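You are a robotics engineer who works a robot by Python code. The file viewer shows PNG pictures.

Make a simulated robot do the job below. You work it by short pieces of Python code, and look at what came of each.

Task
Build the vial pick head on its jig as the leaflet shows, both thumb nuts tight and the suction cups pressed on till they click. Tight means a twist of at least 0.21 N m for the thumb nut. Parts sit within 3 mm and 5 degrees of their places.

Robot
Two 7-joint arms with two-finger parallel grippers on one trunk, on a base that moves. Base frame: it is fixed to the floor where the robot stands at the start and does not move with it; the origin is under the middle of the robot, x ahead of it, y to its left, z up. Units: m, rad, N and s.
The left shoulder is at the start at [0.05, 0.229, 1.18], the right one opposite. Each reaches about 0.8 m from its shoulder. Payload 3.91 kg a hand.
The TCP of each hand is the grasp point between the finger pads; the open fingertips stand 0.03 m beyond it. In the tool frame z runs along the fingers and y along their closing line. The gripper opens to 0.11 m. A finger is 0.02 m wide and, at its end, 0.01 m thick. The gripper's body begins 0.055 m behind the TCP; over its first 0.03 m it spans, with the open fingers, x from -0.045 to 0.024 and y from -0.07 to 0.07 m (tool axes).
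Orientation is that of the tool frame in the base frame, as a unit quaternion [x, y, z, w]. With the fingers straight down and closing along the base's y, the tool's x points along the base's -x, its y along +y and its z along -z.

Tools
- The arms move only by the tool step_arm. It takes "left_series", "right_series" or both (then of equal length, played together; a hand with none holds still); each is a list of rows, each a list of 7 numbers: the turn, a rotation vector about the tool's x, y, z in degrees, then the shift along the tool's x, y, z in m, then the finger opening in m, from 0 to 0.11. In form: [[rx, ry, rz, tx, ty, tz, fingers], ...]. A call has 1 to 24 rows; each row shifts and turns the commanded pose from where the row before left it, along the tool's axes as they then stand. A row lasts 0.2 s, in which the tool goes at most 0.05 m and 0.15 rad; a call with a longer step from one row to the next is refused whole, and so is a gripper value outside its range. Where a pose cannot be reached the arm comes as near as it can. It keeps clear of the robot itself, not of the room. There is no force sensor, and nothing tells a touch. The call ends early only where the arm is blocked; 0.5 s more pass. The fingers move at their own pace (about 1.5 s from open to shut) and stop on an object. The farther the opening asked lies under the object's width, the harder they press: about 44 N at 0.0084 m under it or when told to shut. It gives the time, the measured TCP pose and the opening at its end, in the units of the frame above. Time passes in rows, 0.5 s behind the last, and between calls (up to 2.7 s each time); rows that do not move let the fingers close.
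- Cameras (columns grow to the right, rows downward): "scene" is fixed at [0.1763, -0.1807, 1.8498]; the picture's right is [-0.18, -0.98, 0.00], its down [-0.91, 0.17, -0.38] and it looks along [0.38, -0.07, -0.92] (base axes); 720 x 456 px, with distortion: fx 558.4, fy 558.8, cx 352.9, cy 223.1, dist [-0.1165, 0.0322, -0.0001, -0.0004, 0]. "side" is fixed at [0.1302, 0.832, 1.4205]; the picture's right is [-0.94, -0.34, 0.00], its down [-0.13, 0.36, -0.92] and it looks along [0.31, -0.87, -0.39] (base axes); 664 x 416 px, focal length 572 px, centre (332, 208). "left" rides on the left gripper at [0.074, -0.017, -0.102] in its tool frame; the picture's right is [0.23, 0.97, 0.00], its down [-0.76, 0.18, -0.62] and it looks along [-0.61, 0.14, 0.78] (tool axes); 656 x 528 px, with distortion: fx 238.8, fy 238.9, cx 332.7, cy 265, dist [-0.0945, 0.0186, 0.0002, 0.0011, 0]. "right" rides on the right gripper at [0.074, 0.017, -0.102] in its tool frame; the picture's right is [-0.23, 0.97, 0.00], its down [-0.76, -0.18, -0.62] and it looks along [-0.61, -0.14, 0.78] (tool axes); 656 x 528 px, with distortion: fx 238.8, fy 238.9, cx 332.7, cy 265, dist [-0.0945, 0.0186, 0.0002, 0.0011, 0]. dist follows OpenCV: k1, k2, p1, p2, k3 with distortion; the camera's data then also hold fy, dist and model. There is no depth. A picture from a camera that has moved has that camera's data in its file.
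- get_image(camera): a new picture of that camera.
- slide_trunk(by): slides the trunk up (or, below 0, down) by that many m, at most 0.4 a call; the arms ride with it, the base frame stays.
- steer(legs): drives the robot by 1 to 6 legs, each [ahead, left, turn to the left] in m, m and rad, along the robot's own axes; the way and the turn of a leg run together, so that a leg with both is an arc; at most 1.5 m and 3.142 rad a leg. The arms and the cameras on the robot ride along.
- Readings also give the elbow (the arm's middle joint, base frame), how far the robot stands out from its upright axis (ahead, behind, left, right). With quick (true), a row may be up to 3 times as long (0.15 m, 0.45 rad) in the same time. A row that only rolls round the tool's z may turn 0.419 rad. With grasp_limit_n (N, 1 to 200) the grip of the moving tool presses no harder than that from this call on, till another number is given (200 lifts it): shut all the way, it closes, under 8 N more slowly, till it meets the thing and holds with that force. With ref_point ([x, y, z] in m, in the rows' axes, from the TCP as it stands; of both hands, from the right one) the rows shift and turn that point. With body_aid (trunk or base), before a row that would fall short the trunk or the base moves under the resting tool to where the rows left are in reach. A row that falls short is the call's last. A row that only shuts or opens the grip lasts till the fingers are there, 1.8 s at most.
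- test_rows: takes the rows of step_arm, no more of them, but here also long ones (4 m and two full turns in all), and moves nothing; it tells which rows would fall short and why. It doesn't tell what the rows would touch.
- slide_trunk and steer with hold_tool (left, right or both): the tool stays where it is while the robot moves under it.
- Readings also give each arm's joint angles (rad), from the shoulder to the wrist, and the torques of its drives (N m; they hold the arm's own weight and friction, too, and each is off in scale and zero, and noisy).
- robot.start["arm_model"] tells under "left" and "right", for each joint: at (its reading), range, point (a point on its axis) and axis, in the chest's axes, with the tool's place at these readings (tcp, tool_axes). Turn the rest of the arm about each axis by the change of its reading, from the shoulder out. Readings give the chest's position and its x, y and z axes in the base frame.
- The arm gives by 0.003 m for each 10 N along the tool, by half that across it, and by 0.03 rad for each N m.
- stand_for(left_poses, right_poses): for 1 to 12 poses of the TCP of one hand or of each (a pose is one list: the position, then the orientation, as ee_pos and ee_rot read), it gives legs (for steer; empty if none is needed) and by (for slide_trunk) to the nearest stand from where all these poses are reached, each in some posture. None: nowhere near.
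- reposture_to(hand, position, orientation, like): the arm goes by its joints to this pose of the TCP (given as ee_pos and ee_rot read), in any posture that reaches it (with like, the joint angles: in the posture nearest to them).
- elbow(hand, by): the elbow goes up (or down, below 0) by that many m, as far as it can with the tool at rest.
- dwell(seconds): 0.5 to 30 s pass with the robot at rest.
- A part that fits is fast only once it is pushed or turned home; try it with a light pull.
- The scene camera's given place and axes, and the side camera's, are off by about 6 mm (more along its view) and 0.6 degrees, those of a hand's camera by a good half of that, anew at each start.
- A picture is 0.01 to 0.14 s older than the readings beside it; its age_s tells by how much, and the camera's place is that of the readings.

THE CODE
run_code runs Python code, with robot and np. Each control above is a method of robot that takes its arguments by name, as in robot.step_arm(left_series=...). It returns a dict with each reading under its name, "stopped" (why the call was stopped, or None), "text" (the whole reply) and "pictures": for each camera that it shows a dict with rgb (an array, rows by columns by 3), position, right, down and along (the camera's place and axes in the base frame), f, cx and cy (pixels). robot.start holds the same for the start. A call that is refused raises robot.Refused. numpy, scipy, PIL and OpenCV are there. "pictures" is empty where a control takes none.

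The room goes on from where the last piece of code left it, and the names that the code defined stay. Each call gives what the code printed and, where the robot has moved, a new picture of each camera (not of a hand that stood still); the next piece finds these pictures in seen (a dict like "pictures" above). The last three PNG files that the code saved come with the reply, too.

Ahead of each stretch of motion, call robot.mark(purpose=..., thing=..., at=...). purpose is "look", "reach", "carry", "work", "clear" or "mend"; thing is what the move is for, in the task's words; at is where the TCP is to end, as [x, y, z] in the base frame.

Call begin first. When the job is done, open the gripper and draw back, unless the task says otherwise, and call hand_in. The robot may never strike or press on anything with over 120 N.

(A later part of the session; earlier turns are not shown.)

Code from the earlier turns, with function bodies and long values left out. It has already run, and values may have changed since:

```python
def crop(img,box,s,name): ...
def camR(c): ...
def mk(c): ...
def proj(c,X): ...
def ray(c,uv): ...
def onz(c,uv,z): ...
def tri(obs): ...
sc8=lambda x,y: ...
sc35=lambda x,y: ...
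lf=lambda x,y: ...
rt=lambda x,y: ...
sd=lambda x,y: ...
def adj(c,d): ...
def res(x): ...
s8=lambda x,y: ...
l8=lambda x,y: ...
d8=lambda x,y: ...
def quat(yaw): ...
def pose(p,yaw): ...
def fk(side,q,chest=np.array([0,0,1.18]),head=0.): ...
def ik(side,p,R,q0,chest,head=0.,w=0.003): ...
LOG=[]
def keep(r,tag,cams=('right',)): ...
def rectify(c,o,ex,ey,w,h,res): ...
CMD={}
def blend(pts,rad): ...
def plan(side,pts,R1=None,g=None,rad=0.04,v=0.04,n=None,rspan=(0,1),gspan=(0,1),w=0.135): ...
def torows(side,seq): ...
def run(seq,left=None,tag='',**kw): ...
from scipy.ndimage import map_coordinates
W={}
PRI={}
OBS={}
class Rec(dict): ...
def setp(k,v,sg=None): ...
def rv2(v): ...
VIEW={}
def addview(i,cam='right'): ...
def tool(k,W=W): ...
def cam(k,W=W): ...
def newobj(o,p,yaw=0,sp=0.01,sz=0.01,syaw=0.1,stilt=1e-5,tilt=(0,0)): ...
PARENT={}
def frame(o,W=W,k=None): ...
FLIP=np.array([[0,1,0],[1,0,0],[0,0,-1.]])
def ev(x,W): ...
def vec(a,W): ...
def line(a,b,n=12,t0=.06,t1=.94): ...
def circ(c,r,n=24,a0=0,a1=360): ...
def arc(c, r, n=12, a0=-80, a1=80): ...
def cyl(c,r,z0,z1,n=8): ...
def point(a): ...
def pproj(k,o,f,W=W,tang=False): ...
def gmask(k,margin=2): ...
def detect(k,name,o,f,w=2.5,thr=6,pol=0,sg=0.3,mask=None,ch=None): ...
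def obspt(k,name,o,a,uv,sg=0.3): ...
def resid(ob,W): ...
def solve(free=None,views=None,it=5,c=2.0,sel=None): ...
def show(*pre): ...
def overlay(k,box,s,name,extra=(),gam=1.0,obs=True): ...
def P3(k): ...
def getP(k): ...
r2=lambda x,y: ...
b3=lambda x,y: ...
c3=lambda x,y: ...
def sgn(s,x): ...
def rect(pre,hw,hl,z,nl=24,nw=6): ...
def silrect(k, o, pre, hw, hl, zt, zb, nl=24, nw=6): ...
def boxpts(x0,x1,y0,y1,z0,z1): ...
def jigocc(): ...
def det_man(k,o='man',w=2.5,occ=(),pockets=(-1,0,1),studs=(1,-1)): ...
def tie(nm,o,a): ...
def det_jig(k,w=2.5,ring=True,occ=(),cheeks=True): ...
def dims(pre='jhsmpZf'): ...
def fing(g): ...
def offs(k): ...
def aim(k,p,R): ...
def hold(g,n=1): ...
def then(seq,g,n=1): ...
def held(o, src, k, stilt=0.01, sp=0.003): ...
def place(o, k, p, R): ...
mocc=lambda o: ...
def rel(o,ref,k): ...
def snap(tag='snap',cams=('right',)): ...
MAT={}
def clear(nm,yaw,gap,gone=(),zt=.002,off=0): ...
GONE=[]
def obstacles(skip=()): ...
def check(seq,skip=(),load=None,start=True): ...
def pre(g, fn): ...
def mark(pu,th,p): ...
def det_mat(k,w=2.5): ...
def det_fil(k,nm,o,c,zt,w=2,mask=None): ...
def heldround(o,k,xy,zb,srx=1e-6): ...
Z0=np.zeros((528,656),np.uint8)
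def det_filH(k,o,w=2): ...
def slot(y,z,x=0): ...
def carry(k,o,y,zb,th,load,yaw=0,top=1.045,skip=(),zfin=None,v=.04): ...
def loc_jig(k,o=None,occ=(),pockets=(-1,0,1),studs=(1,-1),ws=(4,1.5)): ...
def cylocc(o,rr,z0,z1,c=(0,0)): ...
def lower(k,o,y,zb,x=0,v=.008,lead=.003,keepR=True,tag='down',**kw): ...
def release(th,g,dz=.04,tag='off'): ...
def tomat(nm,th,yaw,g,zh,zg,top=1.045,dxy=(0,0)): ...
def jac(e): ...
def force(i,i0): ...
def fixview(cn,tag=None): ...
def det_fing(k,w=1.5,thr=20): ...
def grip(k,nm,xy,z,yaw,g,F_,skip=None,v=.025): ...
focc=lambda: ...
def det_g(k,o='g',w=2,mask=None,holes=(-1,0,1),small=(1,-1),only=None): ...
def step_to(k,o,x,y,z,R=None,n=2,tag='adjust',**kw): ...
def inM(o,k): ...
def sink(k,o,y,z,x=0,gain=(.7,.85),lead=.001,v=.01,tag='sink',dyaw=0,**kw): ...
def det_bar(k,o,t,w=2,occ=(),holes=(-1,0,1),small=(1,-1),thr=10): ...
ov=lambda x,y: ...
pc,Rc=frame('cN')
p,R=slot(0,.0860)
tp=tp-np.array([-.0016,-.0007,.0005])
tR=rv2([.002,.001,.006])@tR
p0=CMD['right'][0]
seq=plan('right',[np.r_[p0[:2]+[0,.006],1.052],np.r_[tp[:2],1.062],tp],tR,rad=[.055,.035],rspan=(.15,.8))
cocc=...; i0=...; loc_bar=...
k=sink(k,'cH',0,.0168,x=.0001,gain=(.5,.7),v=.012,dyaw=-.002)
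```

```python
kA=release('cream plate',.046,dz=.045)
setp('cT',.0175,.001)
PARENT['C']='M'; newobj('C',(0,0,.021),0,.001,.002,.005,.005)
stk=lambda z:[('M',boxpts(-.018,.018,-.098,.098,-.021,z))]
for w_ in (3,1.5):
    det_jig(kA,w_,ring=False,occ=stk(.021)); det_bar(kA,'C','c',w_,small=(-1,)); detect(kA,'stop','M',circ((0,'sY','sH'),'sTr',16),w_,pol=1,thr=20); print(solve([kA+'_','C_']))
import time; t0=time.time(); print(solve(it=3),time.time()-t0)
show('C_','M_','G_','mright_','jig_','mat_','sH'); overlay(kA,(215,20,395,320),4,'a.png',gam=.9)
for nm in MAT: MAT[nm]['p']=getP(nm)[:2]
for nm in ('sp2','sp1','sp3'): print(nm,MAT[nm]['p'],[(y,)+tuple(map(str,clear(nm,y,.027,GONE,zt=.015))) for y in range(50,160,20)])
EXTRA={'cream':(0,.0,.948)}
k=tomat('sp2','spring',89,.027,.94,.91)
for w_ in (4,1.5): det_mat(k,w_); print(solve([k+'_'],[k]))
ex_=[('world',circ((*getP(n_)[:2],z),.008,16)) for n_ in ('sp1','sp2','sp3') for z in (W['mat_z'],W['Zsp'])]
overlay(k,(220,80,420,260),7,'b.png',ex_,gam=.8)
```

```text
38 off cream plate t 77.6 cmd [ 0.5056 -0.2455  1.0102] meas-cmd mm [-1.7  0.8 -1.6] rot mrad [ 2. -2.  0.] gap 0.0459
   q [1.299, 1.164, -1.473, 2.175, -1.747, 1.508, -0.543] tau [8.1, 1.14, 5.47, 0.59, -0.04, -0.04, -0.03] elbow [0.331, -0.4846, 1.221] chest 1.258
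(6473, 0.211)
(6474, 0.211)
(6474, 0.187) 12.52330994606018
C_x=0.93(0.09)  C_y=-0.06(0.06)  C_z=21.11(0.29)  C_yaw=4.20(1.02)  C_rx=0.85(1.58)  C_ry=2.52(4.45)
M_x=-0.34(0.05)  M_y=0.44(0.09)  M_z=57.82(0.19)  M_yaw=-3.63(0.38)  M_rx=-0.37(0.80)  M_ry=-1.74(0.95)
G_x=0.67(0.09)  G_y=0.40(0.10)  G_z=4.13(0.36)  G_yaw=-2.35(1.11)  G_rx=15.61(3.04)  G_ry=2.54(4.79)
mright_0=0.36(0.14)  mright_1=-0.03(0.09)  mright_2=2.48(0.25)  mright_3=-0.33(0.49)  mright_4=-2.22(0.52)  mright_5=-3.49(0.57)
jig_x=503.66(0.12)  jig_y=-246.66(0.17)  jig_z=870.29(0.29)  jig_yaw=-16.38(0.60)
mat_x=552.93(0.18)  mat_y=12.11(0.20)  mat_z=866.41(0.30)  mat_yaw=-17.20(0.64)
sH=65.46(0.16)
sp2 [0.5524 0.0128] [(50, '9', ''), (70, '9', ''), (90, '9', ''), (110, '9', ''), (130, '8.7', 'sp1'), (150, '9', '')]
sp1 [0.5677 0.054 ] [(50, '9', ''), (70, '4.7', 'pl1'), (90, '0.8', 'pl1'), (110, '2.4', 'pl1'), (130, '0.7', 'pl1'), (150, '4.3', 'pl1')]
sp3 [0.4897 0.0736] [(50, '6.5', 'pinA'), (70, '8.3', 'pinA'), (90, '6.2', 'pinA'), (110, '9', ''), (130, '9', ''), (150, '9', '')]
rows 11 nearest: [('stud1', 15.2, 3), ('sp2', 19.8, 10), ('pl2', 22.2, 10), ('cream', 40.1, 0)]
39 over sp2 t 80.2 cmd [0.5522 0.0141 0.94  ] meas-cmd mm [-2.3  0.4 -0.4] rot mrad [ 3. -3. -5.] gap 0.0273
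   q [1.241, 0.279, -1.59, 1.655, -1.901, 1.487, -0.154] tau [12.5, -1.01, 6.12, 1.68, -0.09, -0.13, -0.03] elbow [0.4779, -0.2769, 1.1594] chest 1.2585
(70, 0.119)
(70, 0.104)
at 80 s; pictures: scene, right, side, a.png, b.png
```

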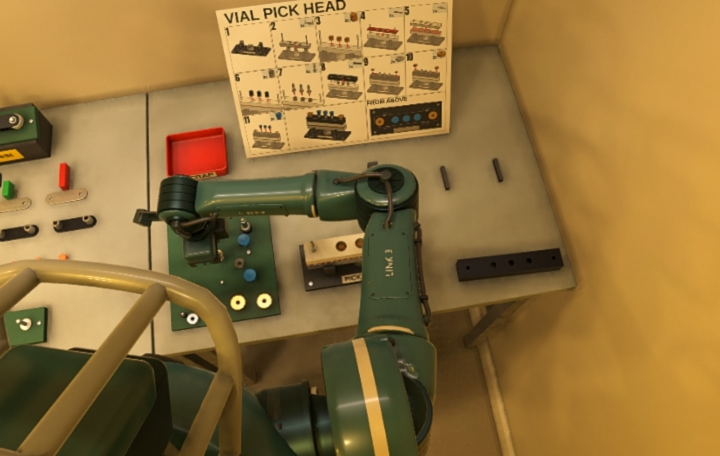

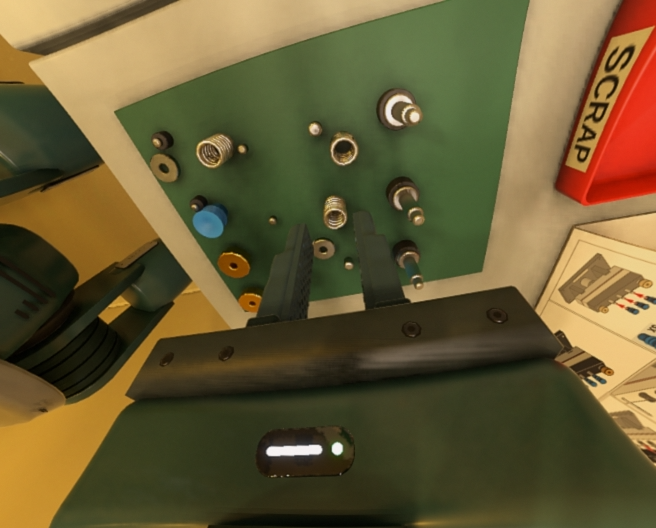

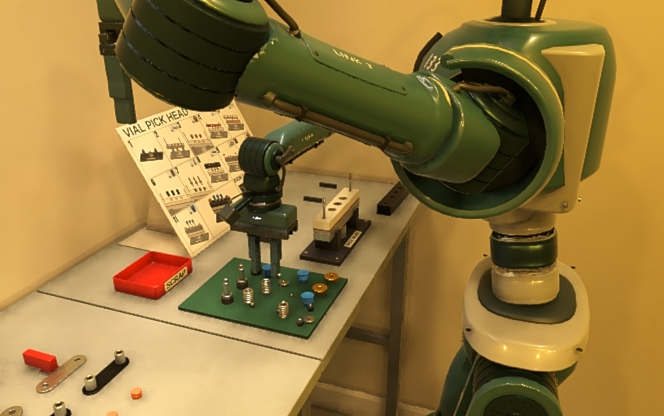

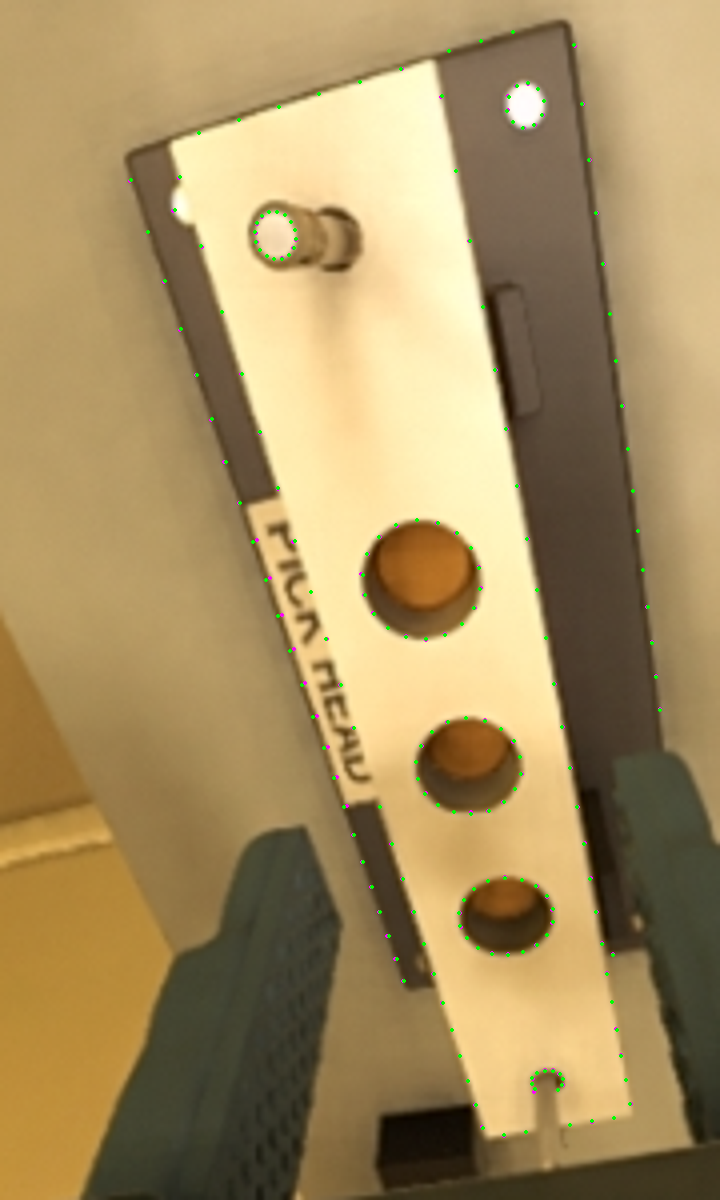

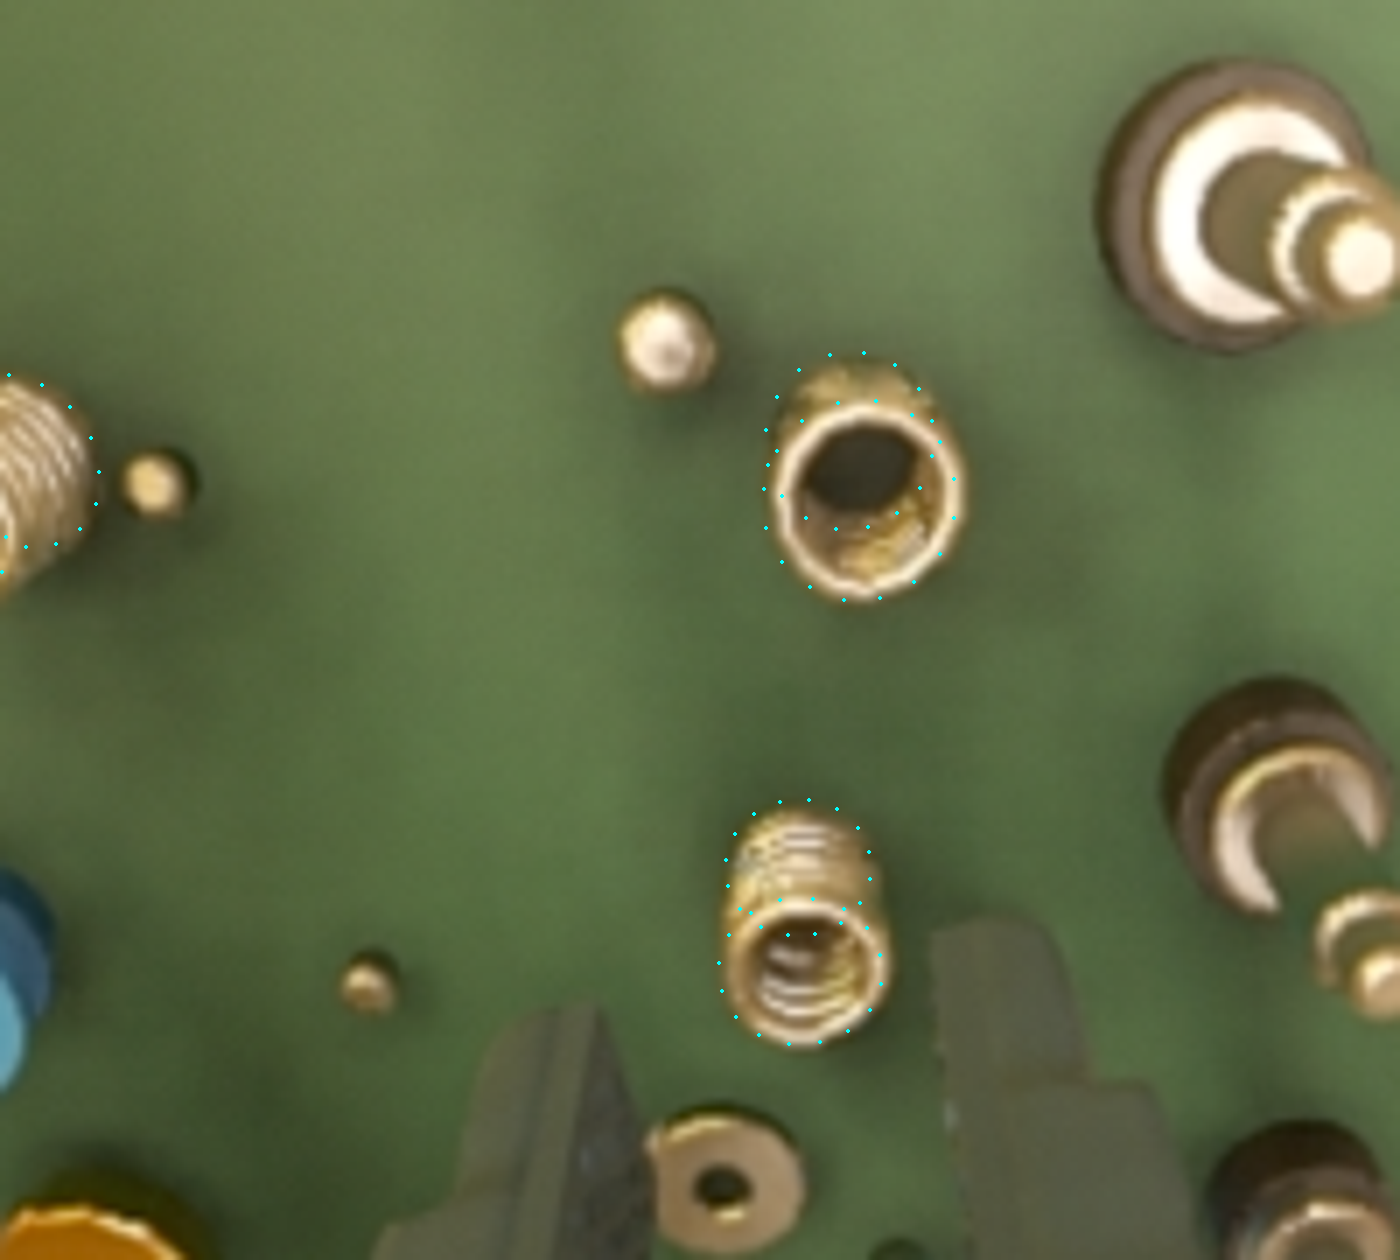

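```python
def ridge(k,name,o,f,w=2,thr=10,sg=.35,mask=None,hw=1.5):
    uv,n,ok,X=pproj(k,o,f,W,True); im=VIEW[k]['f']; h,wd=im.shape[:2]; mask=gmask(k,0) if mask is None else mask
    ok&=(uv[:,0]>4)&(uv[:,0]<wd-4)&(uv[:,1]>4)&(uv[:,1]<h-4); idx=np.where(ok)[0]; idx=idx[mask[uv[idx,1].astype(int),uv[idx,0].astype(int)]==0]
    OBS.pop((k,name),None)
    if len(idx)==0: return 0
    s_=np.arange(-w-hw,w+hw+.01,.125); t=np.stack([-n[:,1],n[:,0]],1); g0=im@np.array([.6,.3,.1],np.float32); pr=0
    for dt in (-.7,0,.7):
        q=uv[idx,None]+s_[None,:,None]*n[idx,None]+dt*t[idx,None]-.5; pr=pr+map_coordinates(g0,[q[...,1],q[...,0]],order=3)/3
    m=int(hw*8); g=pr[:,m:-m]-.5*(pr[:,2*m:]+pr[:,:-2*m]); sm=s_[m:-m]; I=[];U=[]
    for a,i in enumerate(idx):
        b=np.argmax(g[a]*np.exp(-.5*(sm/w)**2))
        if g[a,b]>thr and 0<b<len(sm)-1: I.append(i); U.append(uv[i]+sm[b]*n[i])
    if I: OBS[(k,name)]=dict(k=k,o=o,f=f,I=np.array(I),uv=np.array(U),n=n[I],sg=sg)
    return len(I)
setp('spM',.0072,.0005); setp('spO',.0082,.0005)
def det_sp(k,nm,o,c,zt,zb=None,w=2,mask=None,a=(-60,60)):
    n=ridge(k,nm+'ring',o,arc((c[0],c[1],zt),'spM',20,-180,162),w,mask=mask)
    if zb is not None: n+=detect(k,nm+'bot',o,arc((c[0],c[1],zb),'spO',10,*a),w,mask=gmask(k,0) if mask is None else mask,thr=8,ch=(1,-.4,0),pol=1,sg=.5)
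    return n
for w_ in (2,1.2):
    for kk in (k,'right20','right10'):
        for n_ in (('sp1','sp2','sp3') if kk==k else ('sp3',) if kk=='right20' else ('sp1',)): det_sp(kk,n_,'world',P3(n_),'Zsp','mat_z+.001',w_)
    print(solve(['Psp1_','Psp2_','Psp3_','Zsp','spM','spO',k+'_'],sel=lambda kk:kk[0]==k or kk[1][:2]=='sp'))
show('Psp1_','Psp2_','Psp3_','Zsp','spM','spO','aT','mat_z'); overlay(k,(180,110,380,245),7,'a.png',gam=.8)
k=grip(k,'sp2',getP('sp2')[:2],W['mat_z']+.0455,89,.006,10)
for w_ in (3,1.5): det_mat(k,w_); print(solve([k+'_'],[k]))
def heldspring(o,k,nm):
    heldround(o,k,getP(nm)[:2],W['mat_z'],srx=.015); zt=W['Zsp']-W['mat_z']
    for w_ in (2.5,1.2): det_sp(k,'h',o,(0,0),zt,.001,w_,mask=Z0,a=(-45,35)); q=solve([o+'_'],[k])
    show(o+'_'); GONE.append(nm)
heldspring('s2H',k,'sp2'); overlay(k,(300,190,370,270),10,'b.png',gam=.8)
```

```text
(227, 0.188)
(236, 0.199)
Psp1_x=568.33(0.08)  Psp1_y=53.90(0.06)  Psp1_z=891.79(2.10)
Psp2_x=552.76(0.10)  Psp2_y=12.58(0.09)  Psp2_z=891.16(2.09)
Psp3_x=490.57(0.05)  Psp3_y=73.57(0.05)  Psp3_z=892.41(2.08)
Zsp=890.14(0.09)
spM=7.04(0.02)
spO=6.99(0.07)
aT=5.69(0.82)
mat_z=866.41(0.30)
rows 3 nearest: [('pl2', 11.4, 2), ('pl2stand', 15.4, 2), ('pl1', 80.5, 2)]
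40 grip sp2 t 82.1 cmd [0.5539 0.0131 0.9135] meas-cmd mm [-1.8 -0.8  0.1] rot mrad [-1. -1. -5.] gap 0.0165
   q [1.204, 0.271, -1.618, 1.609, -1.93, 1.447, -0.176] tau [12.8, -1.14, 5.98, 1.92, 0.03, -0.03, -0.03] elbow [0.4762, -0.2717, 1.1482] chest 1.2585
(53, 0.07)
(52, 0.061)
seat before closing mm [  0.82   0.8  -46.13]
s2H_x=-0.10(0.08)  s2H_y=1.38(0.17)  s2H_z=-46.09(0.19)  s2H_rx=15.97(6.72)
at 82 s; pictures: scene, right, side, a.png, b.png
```

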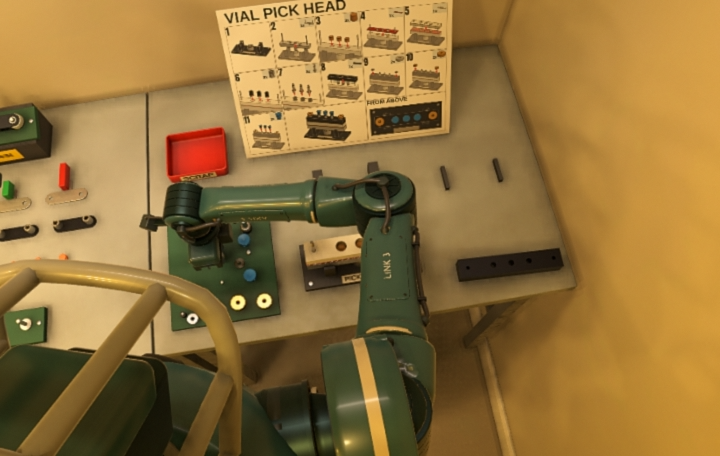

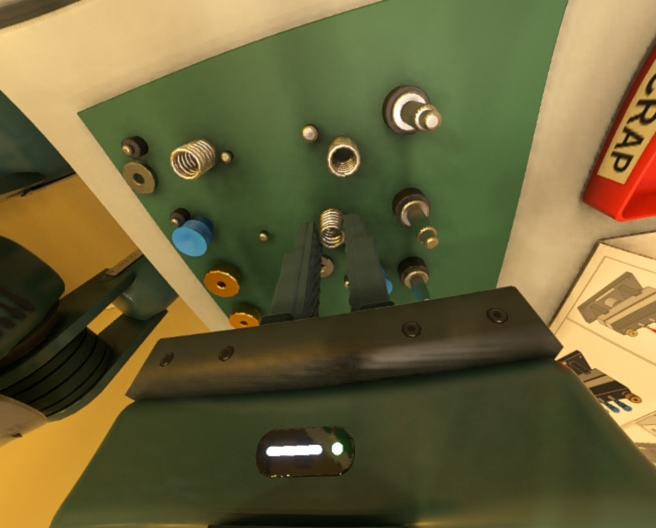

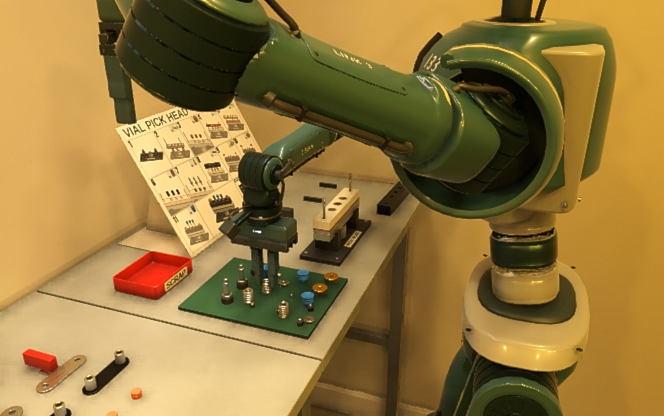

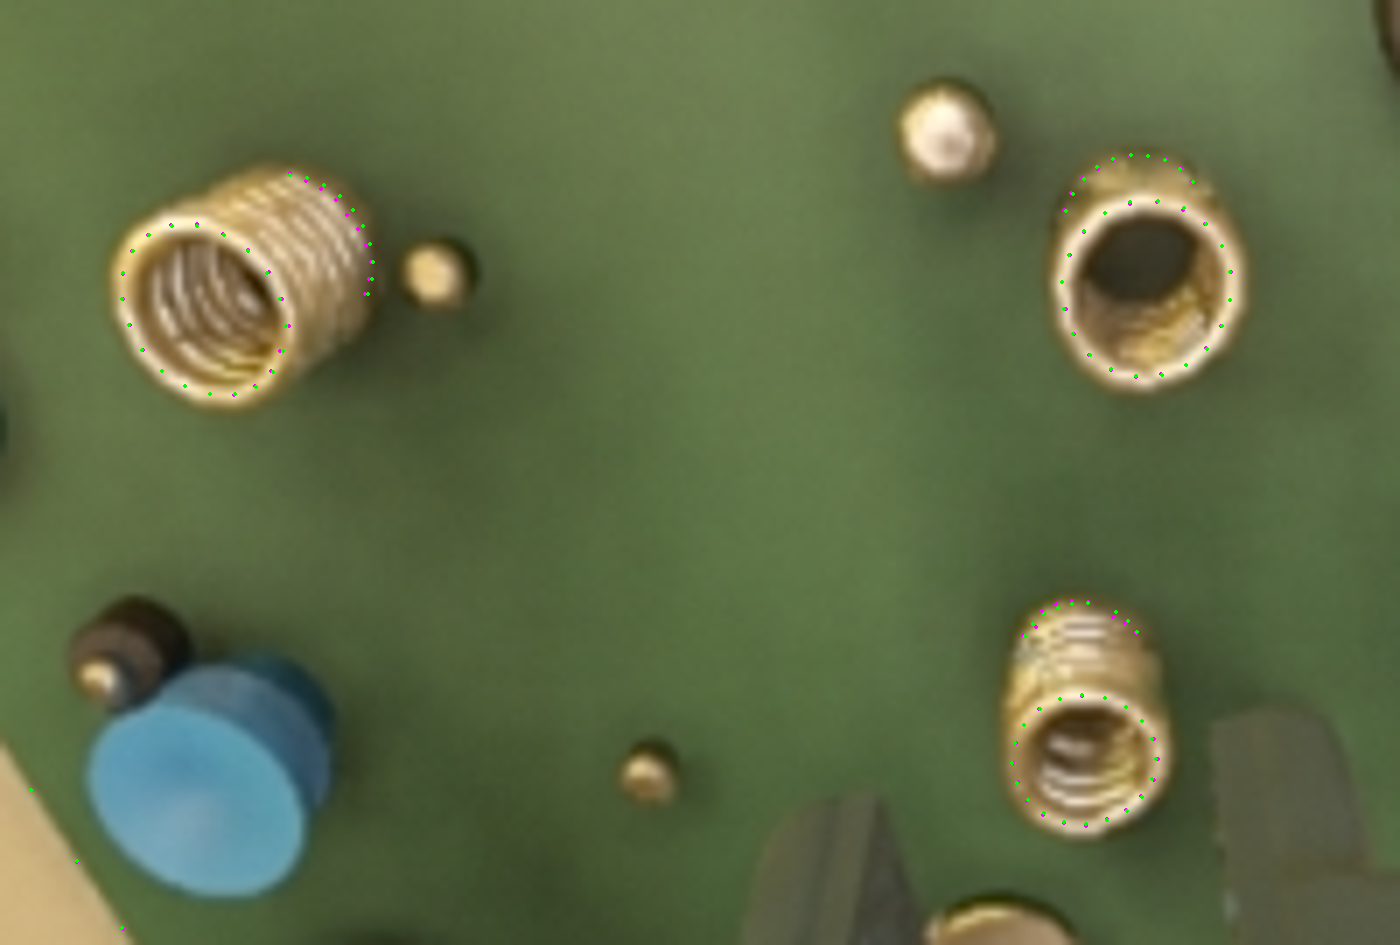

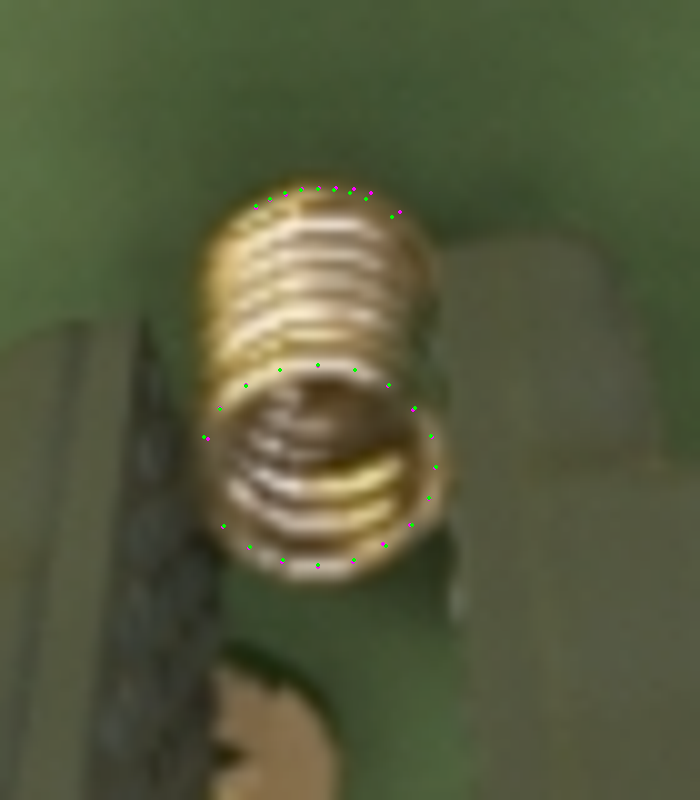

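```python
REF='C'
def slot(y,z,x=0):
    p,R=frame(REF); R=rv2([0,0,np.arctan2(R[1,0],R[0,0])]); return p+R@[x,y,z],R
def inM(o,k):
    p,R=frame(o,W,k); p0,R0=slot(0,0); return R0.T@(p-p0)
for a in ('rx','ry'): W['C_'+a]=0.; PRI['C_'+a]=(0.,.001)
def heldspring(o,k,nm):
    heldround(o,k,getP(nm)[:2],W['mat_z']); zt=W['Zsp']-W['mat_z']
    for w_ in (2.5,1.2): det_sp(k,'h',o,(0,0),zt,None,w_,mask=Z0); q=solve([o+'_'],[k])
    show(o+'_'); GONE.append(nm)
OBS.pop((k,'hbot')); heldspring('s2H',k,'sp2')
def loc_C(k,occ=(),holes=(-1,0,1),ws=(4,1.5),mat=False):
    for w_ in ws:
        det_jig(k,w_,ring=False,occ=stk(.021)+list(occ)); det_bar(k,'C','c',w_,occ=occ,small=(),holes=holes)
        p,R=frame('M'); u=pproj(k,'M',point((0,'sY','sH')))[0]
        detect(k,'stop','M',circ((0,'sY','sH'),'sTr',16),min(w_,2.5),thr=20,sg=.5)
        q=solve([k+'_'],[k],sel=lambda kk:kk[1][0]!='h')
    return q
JOFF=(np.array([-0.0016,-0.0005,-0.0003]),rv2([-.001,-.002,-.003]))
k=carry(k,'s2H',-W['pY'],.005,'spring',(.009,.009,.047),zfin=-.013,top=1.06); i0=len(LOG)-1
print(loc_C(k,occ=cylocc('s2H',.009,0,.025)))
det_sp(k,'h','s2H',(0,0),W['Zsp']-W['mat_z'],None,2,mask=Z0); print(resid(OBS[(k,'hring')],W).round(1)); print(inM('s2H',k)*1e3)
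overlay(k,(250,60,410,280),6,'a.png',gam=.9)
```

```text
seat before closing mm [  0.82   0.8  -46.13]
s2H_x=-0.14(0.08)  s2H_y=0.99(0.14)  s2H_z=-46.14(0.19)
rows 14 nearest: [('w1', 18.4, 0), ('stud1', 20.5, 8), ('sp1', 21.6, 0), ('pl2', 21.9, 0)]
41 spring hover t 85.3 cmd [ 0.5054 -0.2808  1.0007] meas-cmd mm [-2.5 -3.5 -0.6] rot mrad [ 1. -2. -1.] gap 0.0165
   q [1.26, 1.271, -1.464, 2.149, -1.752, 1.461, -0.674] tau [7.88, 1.79, 5.66, 1.16, -0.05, -0.06, 0.03] elbow [0.2999, -0.4991, 1.2279] chest 1.2581
(119, 0.175)
[ 0.   0.  -0.6  0.1 -0.4 -0.1 -0.1  0.   0.1  0.   0.   0.1 -0.1 -1.1 -1.5 -1.9]
[ -0.6049 -36.7197   4.5866]
at 85 s; pictures: scene, right, side, a.png
```

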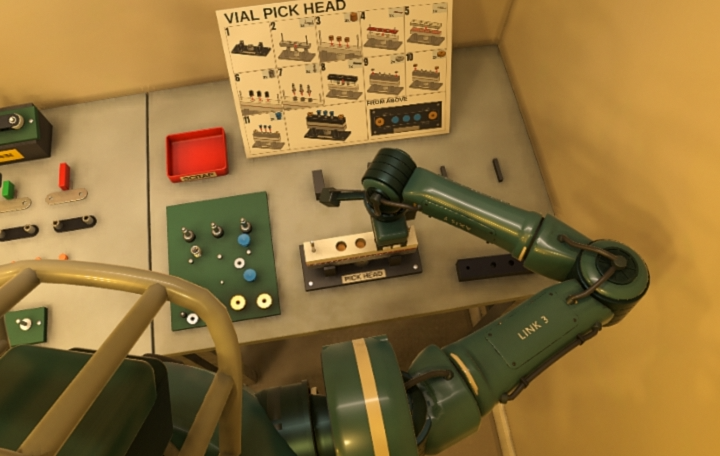

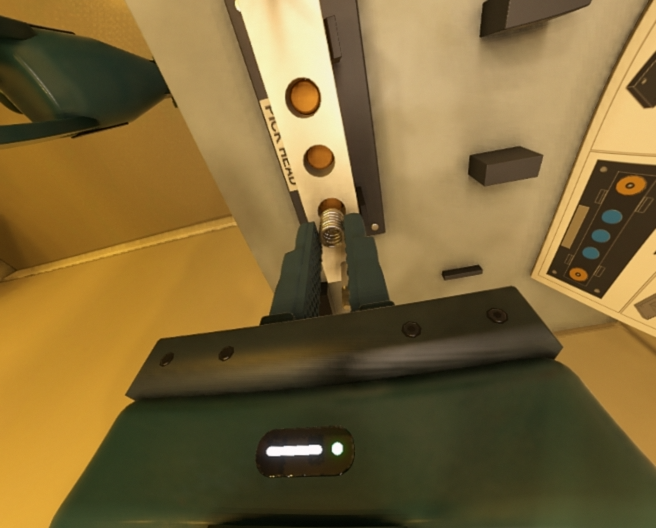

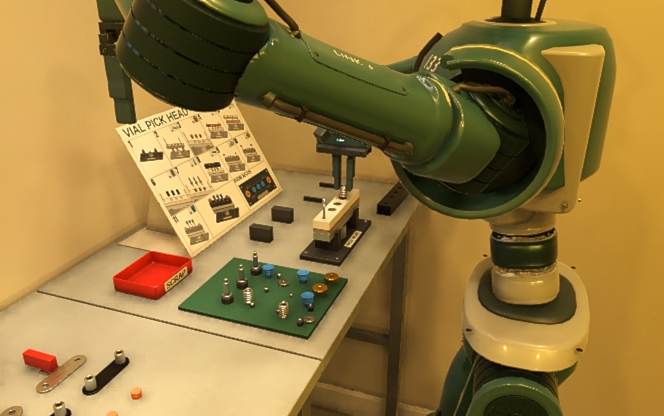

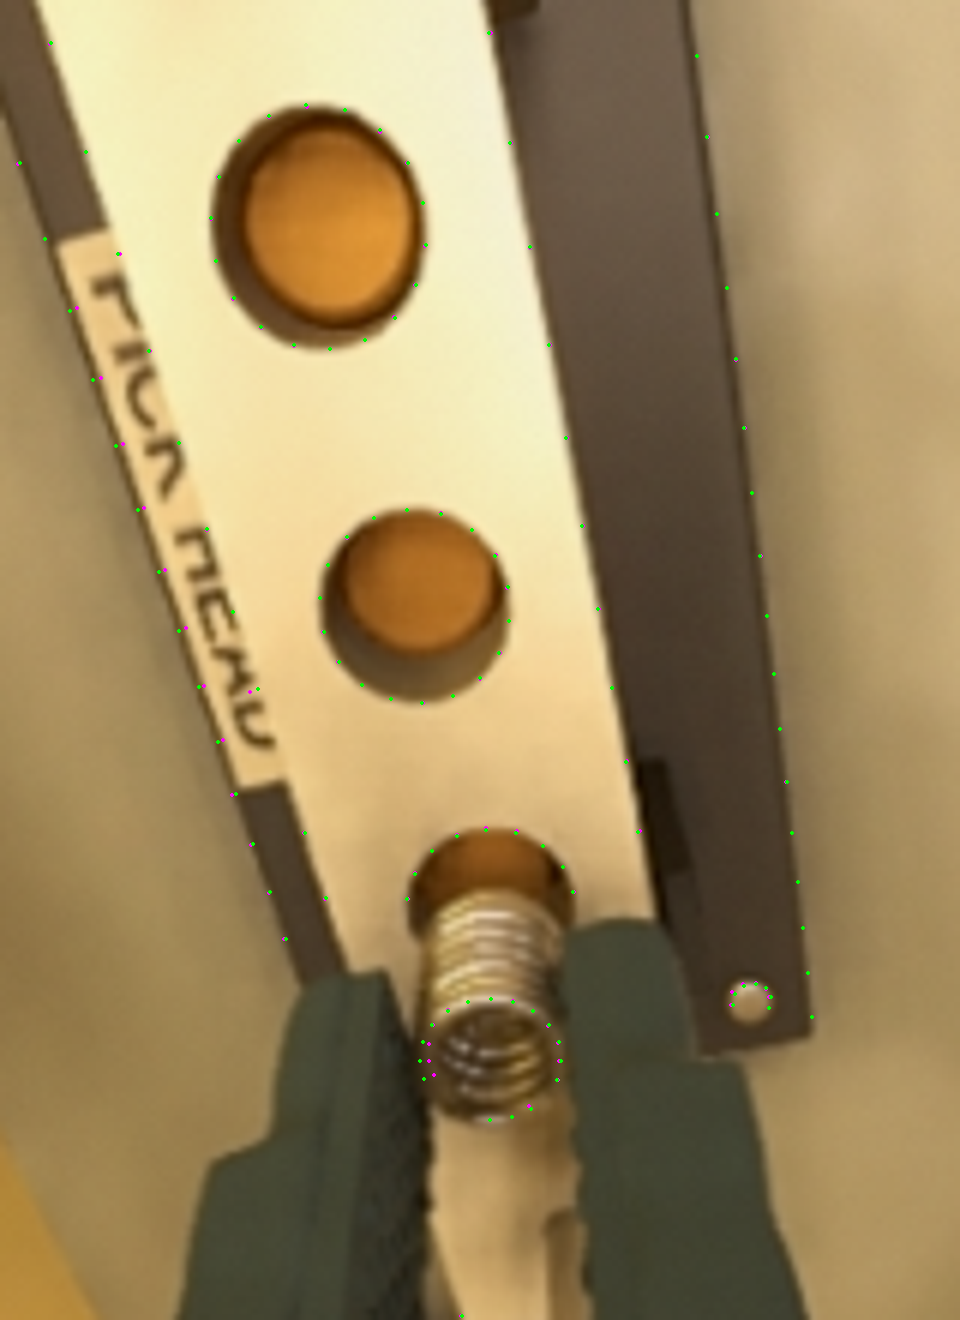

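```python
def approach(k,o,x,y,z,gain=(.7,.85),tag='mouth'):
    c=inM(o,k); _,Rm=slot(0,0); d=Rm@np.array([(x-c[0])*gain[0],(y-c[1])*gain[1],z-c[2]]); print('shift mm',(d*1e3).round(2))
    run(plan('right',[CMD['right'][0]+d],n=2),tag=tag); return addview(len(LOG)-1)
k=approach(k,'s2H',0,-W['pY'],.0015); print(loc_C(k,occ=cylocc('s2H',.009,0,.025))); c=inM('s2H',k); print(c*1e3)
if np.hypot(c[0],c[1]+W['pY'])<.0009:
    k=sink(k,'s2H',-W['pY'],-.0128,gain=(.5,.6),lead=.0005,v=.007); print(loc_C(k,occ=cylocc('s2H',.009,0,.025))); print(inM('s2H',k)*1e3); force(len(LOG)-1,i0)
det_sp(k,'h','s2H',(0,0),W['Zsp']-W['mat_z'],None,2,mask=Z0); overlay(k,(285,160,385,270),8,'a.png',gam=.9)
```

```text
shift mm [ 0.46  2.21 -3.09]
42 mouth t 86.2 cmd [ 0.5059 -0.2786  0.9976] meas-cmd mm [-2.4 -2.3 -0.5] rot mrad [ 1. -2. -3.] gap 0.0165
   q [1.255, 1.26, -1.466, 2.147, -1.758, 1.461, -0.661] tau [8.76, 1.72, 5.82, 0.95, 0.05, -0.02, -0.03] elbow [0.3021, -0.5041, 1.2231] chest 1.2581
(113, 0.175)
[ -0.14   -33.3415   2.6288]
shift mm [  0.09  -0.47 -15.43]
43 sink t 87.5 cmd [ 0.506  -0.2791  0.9822] meas-cmd mm [-1.9 -0.2  1.1] rot mrad [ 2. -3. -1.] gap 0.0165
   q [1.227, 1.25, -1.48, 2.133, -1.791, 1.428, -0.66] tau [6.63, 1.6, 4.65, 0.64, -0.08, -0.19, -0.06] elbow [0.3024, -0.5012, 1.2202] chest 1.2582
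(104, 0.201)
[  0.2733 -32.7543 -11.3814]
force on tool N [-0.6 -0.4  4.5] rest [-0.02  0.09  0.05 -0.21  0.02 -0.   -0.09] dtau7 -0.09
at 88 s; pictures: scene, right, side, a.png
```

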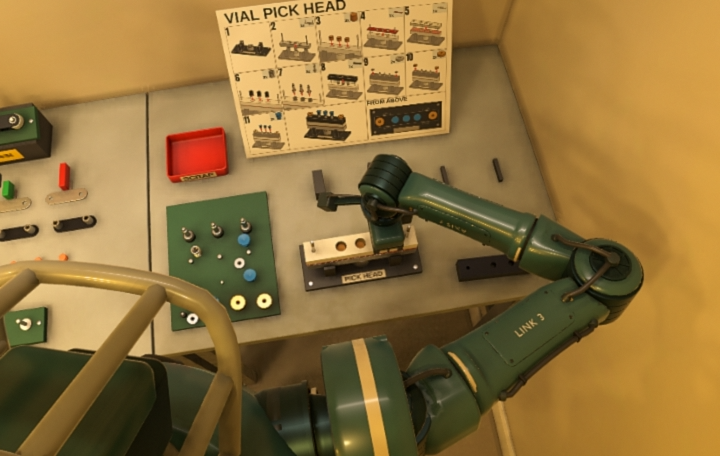

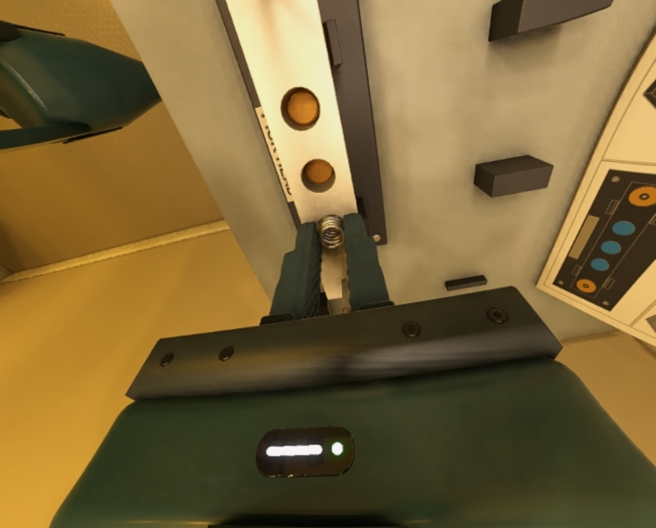

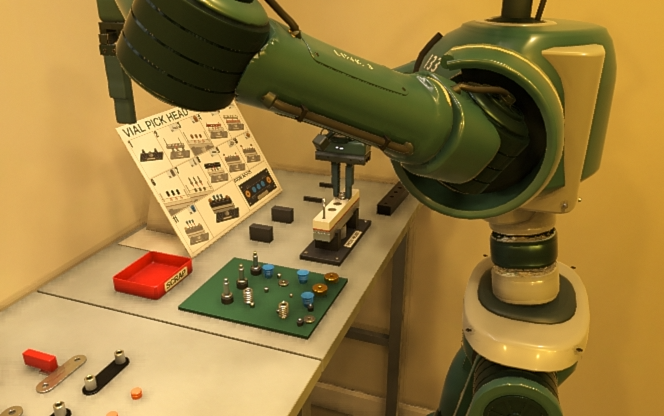

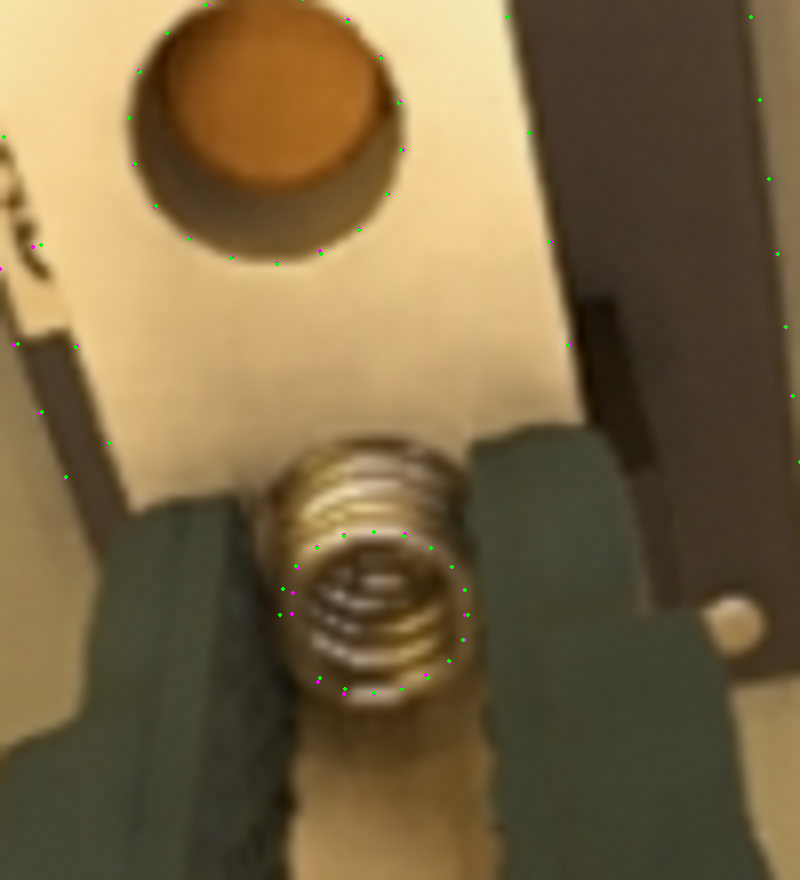

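```python
_,Rm=slot(0,0)
run(plan('right',[CMD['right'][0]+Rm@[-.0001,-.0007,.0008]],n=1),tag='ease'); k=addview(len(LOG)-1); loc_C(k,occ=cylocc('s2H',.009,0,.025)); print(inM('s2H',k)*1e3)
kA=release('spring',.026,dz=.04)
EXTRA['SR']=(-.034,.009,.963)
setp('SRz',.012,.002)
for n_,y in (('SR',-.034),('SM',0),('SL',.034)): setp(n_+'_x',0,.0015); setp(n_+'_y',y,.0015)
socc=lambda ys:sum([cylocc('C',.009,0,.014,(0,y)) for y in ys],[])
print(loc_C(kA,occ=socc([-.034]),holes=(0,1)))
for w_ in (2.5,1.2): det_sp(kA,'SR','C',('SR_x','SR_y'),'SRz',None,w_); solve(['SR_','SRz'],[kA])
show('SR_','SRz'); overlay(kA,(285,130,385,250),7,'a.png',gam=.9)
MOFF=np.array([-.0012,-.0005,0])
for nm in MAT: MAT[nm]['p']=getP(nm)[:2]
k=tomat('sp1','spring',58,.026,.95,.911)
def loc_mat(k,nm,det):
    for w_ in (4,1.5): det_mat(k,w_); solve([k+'_'],[k],sel=lambda kk:kk[1][0]=='a')
    n=det(k,2); rr=np.concatenate([resid(ob,W) for kk,ob in OBS.items() if kk[0]==k and kk[1].startswith(nm)]); print(nm,'points',n,'rms px',np.sqrt(np.median(rr**2)).round(2))
    return n>=8 and np.sqrt(np.median(rr**2))<.8
ok=loc_mat(k,'sp1',lambda k,w:det_sp(k,'sp1','world',P3('sp1'),'Zsp',None,w)); overlay(k,(230,110,430,290),6,'b.png',gam=.8)
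```

```text
44 ease t 88.0 cmd [ 0.5058 -0.2798  0.983 ] meas-cmd mm [-1.6  0.3  0.3] rot mrad [ 2. -3. -1.] gap 0.0165
   q [1.225, 1.251, -1.48, 2.133, -1.789, 1.428, -0.663] tau [7.82, 3.2, 5.08, 0.88, -0.03, 0.23, -0.07] elbow [0.3042, -0.4998, 1.2183] chest 1.258
[  0.3331 -32.9149 -11.406 ]
45 off spring t 89.3 cmd [ 0.5058 -0.2798  1.023 ] meas-cmd mm [-2.3 -2.1 -0.8] rot mrad [ 2. -3. -4.] gap 0.0265
   q [1.29, 1.276, -1.417, 2.168, -1.703, 1.517, -0.661] tau [8.04, 1.42, 5.78, 0.5, 0.08, 0.04, -0.05] elbow [0.3025, -0.5011, 1.2293] chest 1.258
(126, 0.18)
SR_x=0.17(0.14)  SR_y=-33.81(0.51)
SRz=10.96(1.14)
rows 13 nearest: [('stud1', 14.8, 4), ('pl1', 15.9, 12), ('SR', 31.8, 0), ('stud-1', 45.4, 0)]
46 over sp1 t 92.2 cmd [0.5695 0.0544 0.95  ] meas-cmd mm [-0.4  0.1  1.1] rot mrad [-1. -3. -5.] gap 0.0265
   q [1.243, 0.134, -1.546, 1.482, -1.895, 1.524, 0.346] tau [13.64, -0.97, 6.11, 1.98, -0.1, -0.12, -0.04] elbow [0.4859, -0.2321, 1.1612] chest 1.261
sp1 points 20 rms px 0.12
at 92 s; pictures: scene, right, side, a.png, b.png
```

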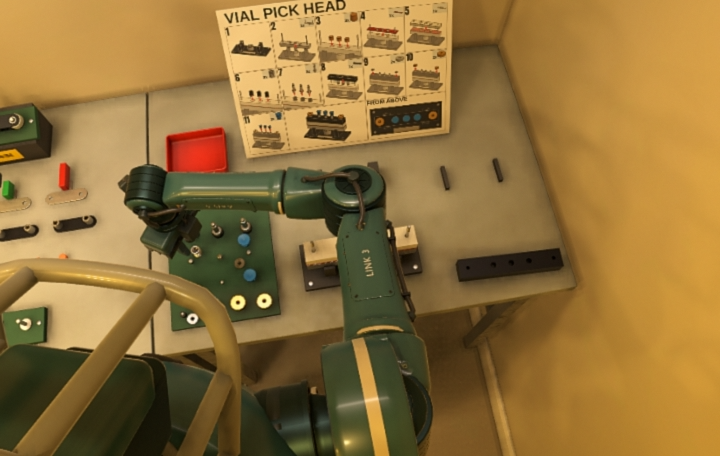

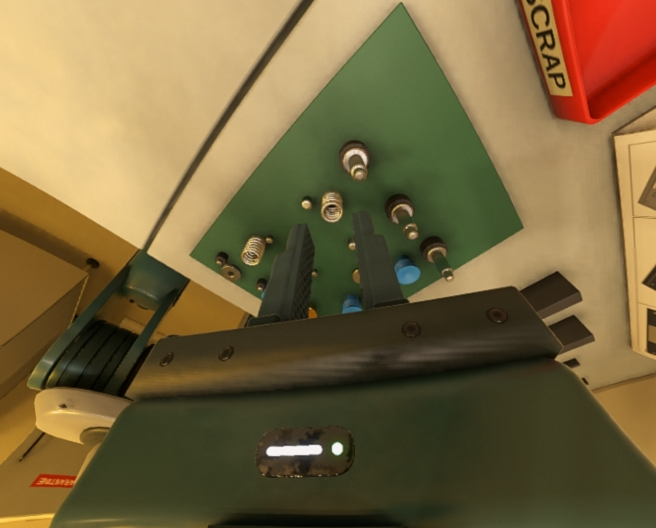

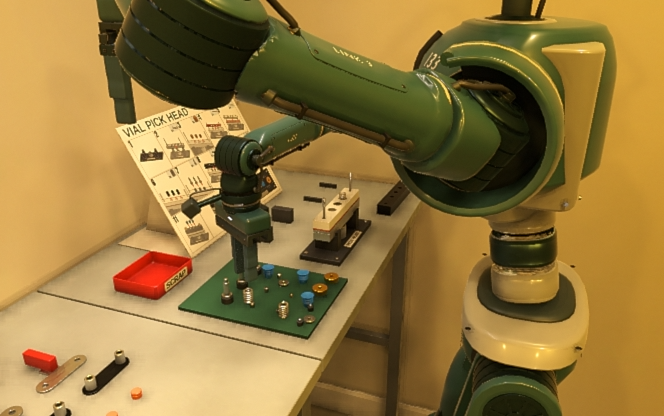

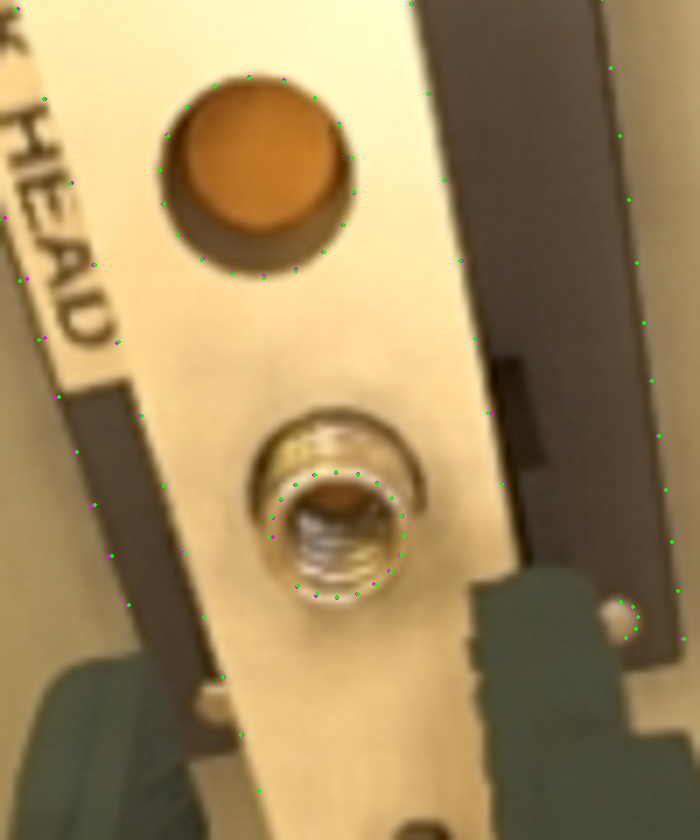

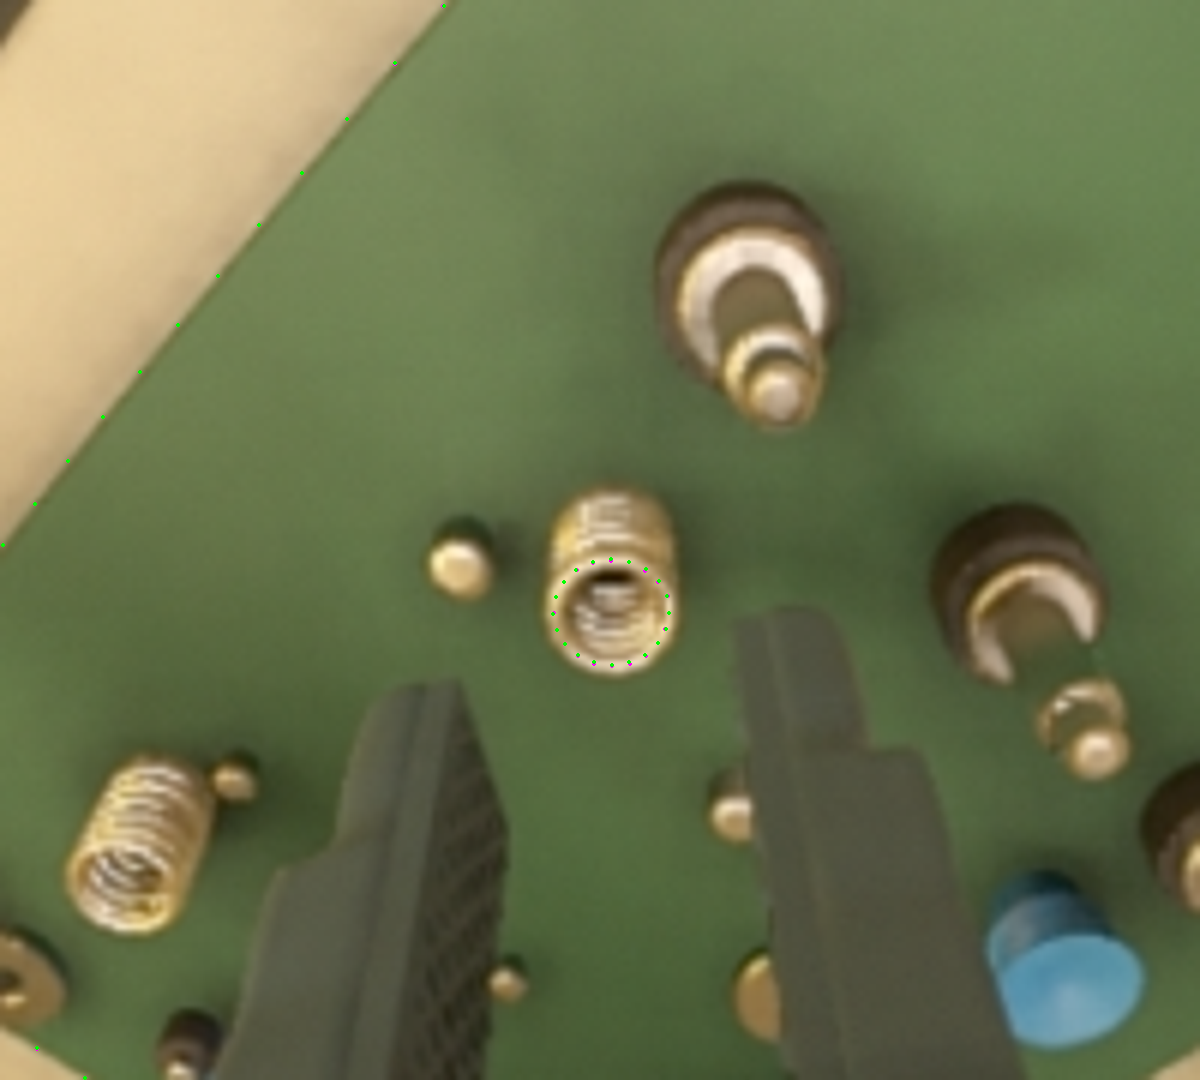

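```python
for m in MAT.values(): m['h']+=.0015
k=grip(k,'sp1',getP('sp1')[:2],W['mat_z']+.0455,58,.006,10)
for w_ in (3,1.5): det_mat(k,w_); solve([k+'_'],[k])
heldspring('s1H',k,'sp1'); overlay(k,(300,190,370,270),7,'a.png',gam=.8)
assert .015<LOG[-1]['r']['right_finger_gap']<.018
JOFF=(np.array([-0.0019,-0.0008,-0.0003]),rv2([-.001,-.002,-.003]))
k=carry(k,'s1H',0,.004,'spring',(.009,.009,.047),zfin=-.012,top=1.065); i0=len(LOG)-1
print(loc_C(k,occ=cylocc('s1H',.009,0,.025)+socc([-.034]),holes=(0,1)))
det_sp(k,'h','s1H',(0,0),W['Zsp']-W['mat_z'],None,2,mask=Z0); print(resid(OBS[(k,'hring')],W).round(1)); print(inM('s1H',k)*1e3)
overlay(k,(270,130,400,290),6,'b.png',gam=.9)
```

```text
rows 3 nearest: [('ballA', 6.4, 2), ('pl1', 14.6, 0), ('pl2', 14.7, 2)]
47 grip sp1 t 94.5 cmd [0.5684 0.0534 0.9115] meas-cmd mm [-0.6 -1.2  0.7] rot mrad [-1. -1. -6.] gap 0.0166
   q [1.187, 0.129, -1.585, 1.429, -1.936, 1.457, 0.318] tau [13.09, -1.8, 5.86, 1.92, -0.01, -0.04, -0.02] elbow [0.4795, -0.2297, 1.1433] chest 1.2609
seat before closing mm [ -0.82   1.09 -45.97]
s1H_x=-0.07(0.09)  s1H_y=0.99(0.14)  s1H_z=-45.92(0.20)
rows 15 nearest: [('cream', 4.5, 14), ('ballA', 5.7, 0), ('pl1', 15.0, 0), ('SR', 16.1, 14)]
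48 spring hover t 97.9 cmd [ 0.5062 -0.2464  0.9995] meas-cmd mm [-0.3 -2.  -1. ] rot mrad [-1. -1. -1.] gap 0.0167
   q [1.201, 1.161, -1.405, 2.161, -1.789, 1.51, -0.557] tau [8.42, 1.88, 5.45, 1.09, -0.04, -0.05, 0.02] elbow [0.33, -0.4877, 1.2148] chest 1.261
(128, 0.202)
[-0.1 -0.1 -0.1  0.6  0.2 -0.5 -0.5  0.   0.   0.1  0.2  0.2  0.5 -0.1 -1.2 -1.5  0.5 -0.1]
[ 0.9086 -0.7862  4.1839]
at 98 s; pictures: scene, right, side, a.png, b.png
```

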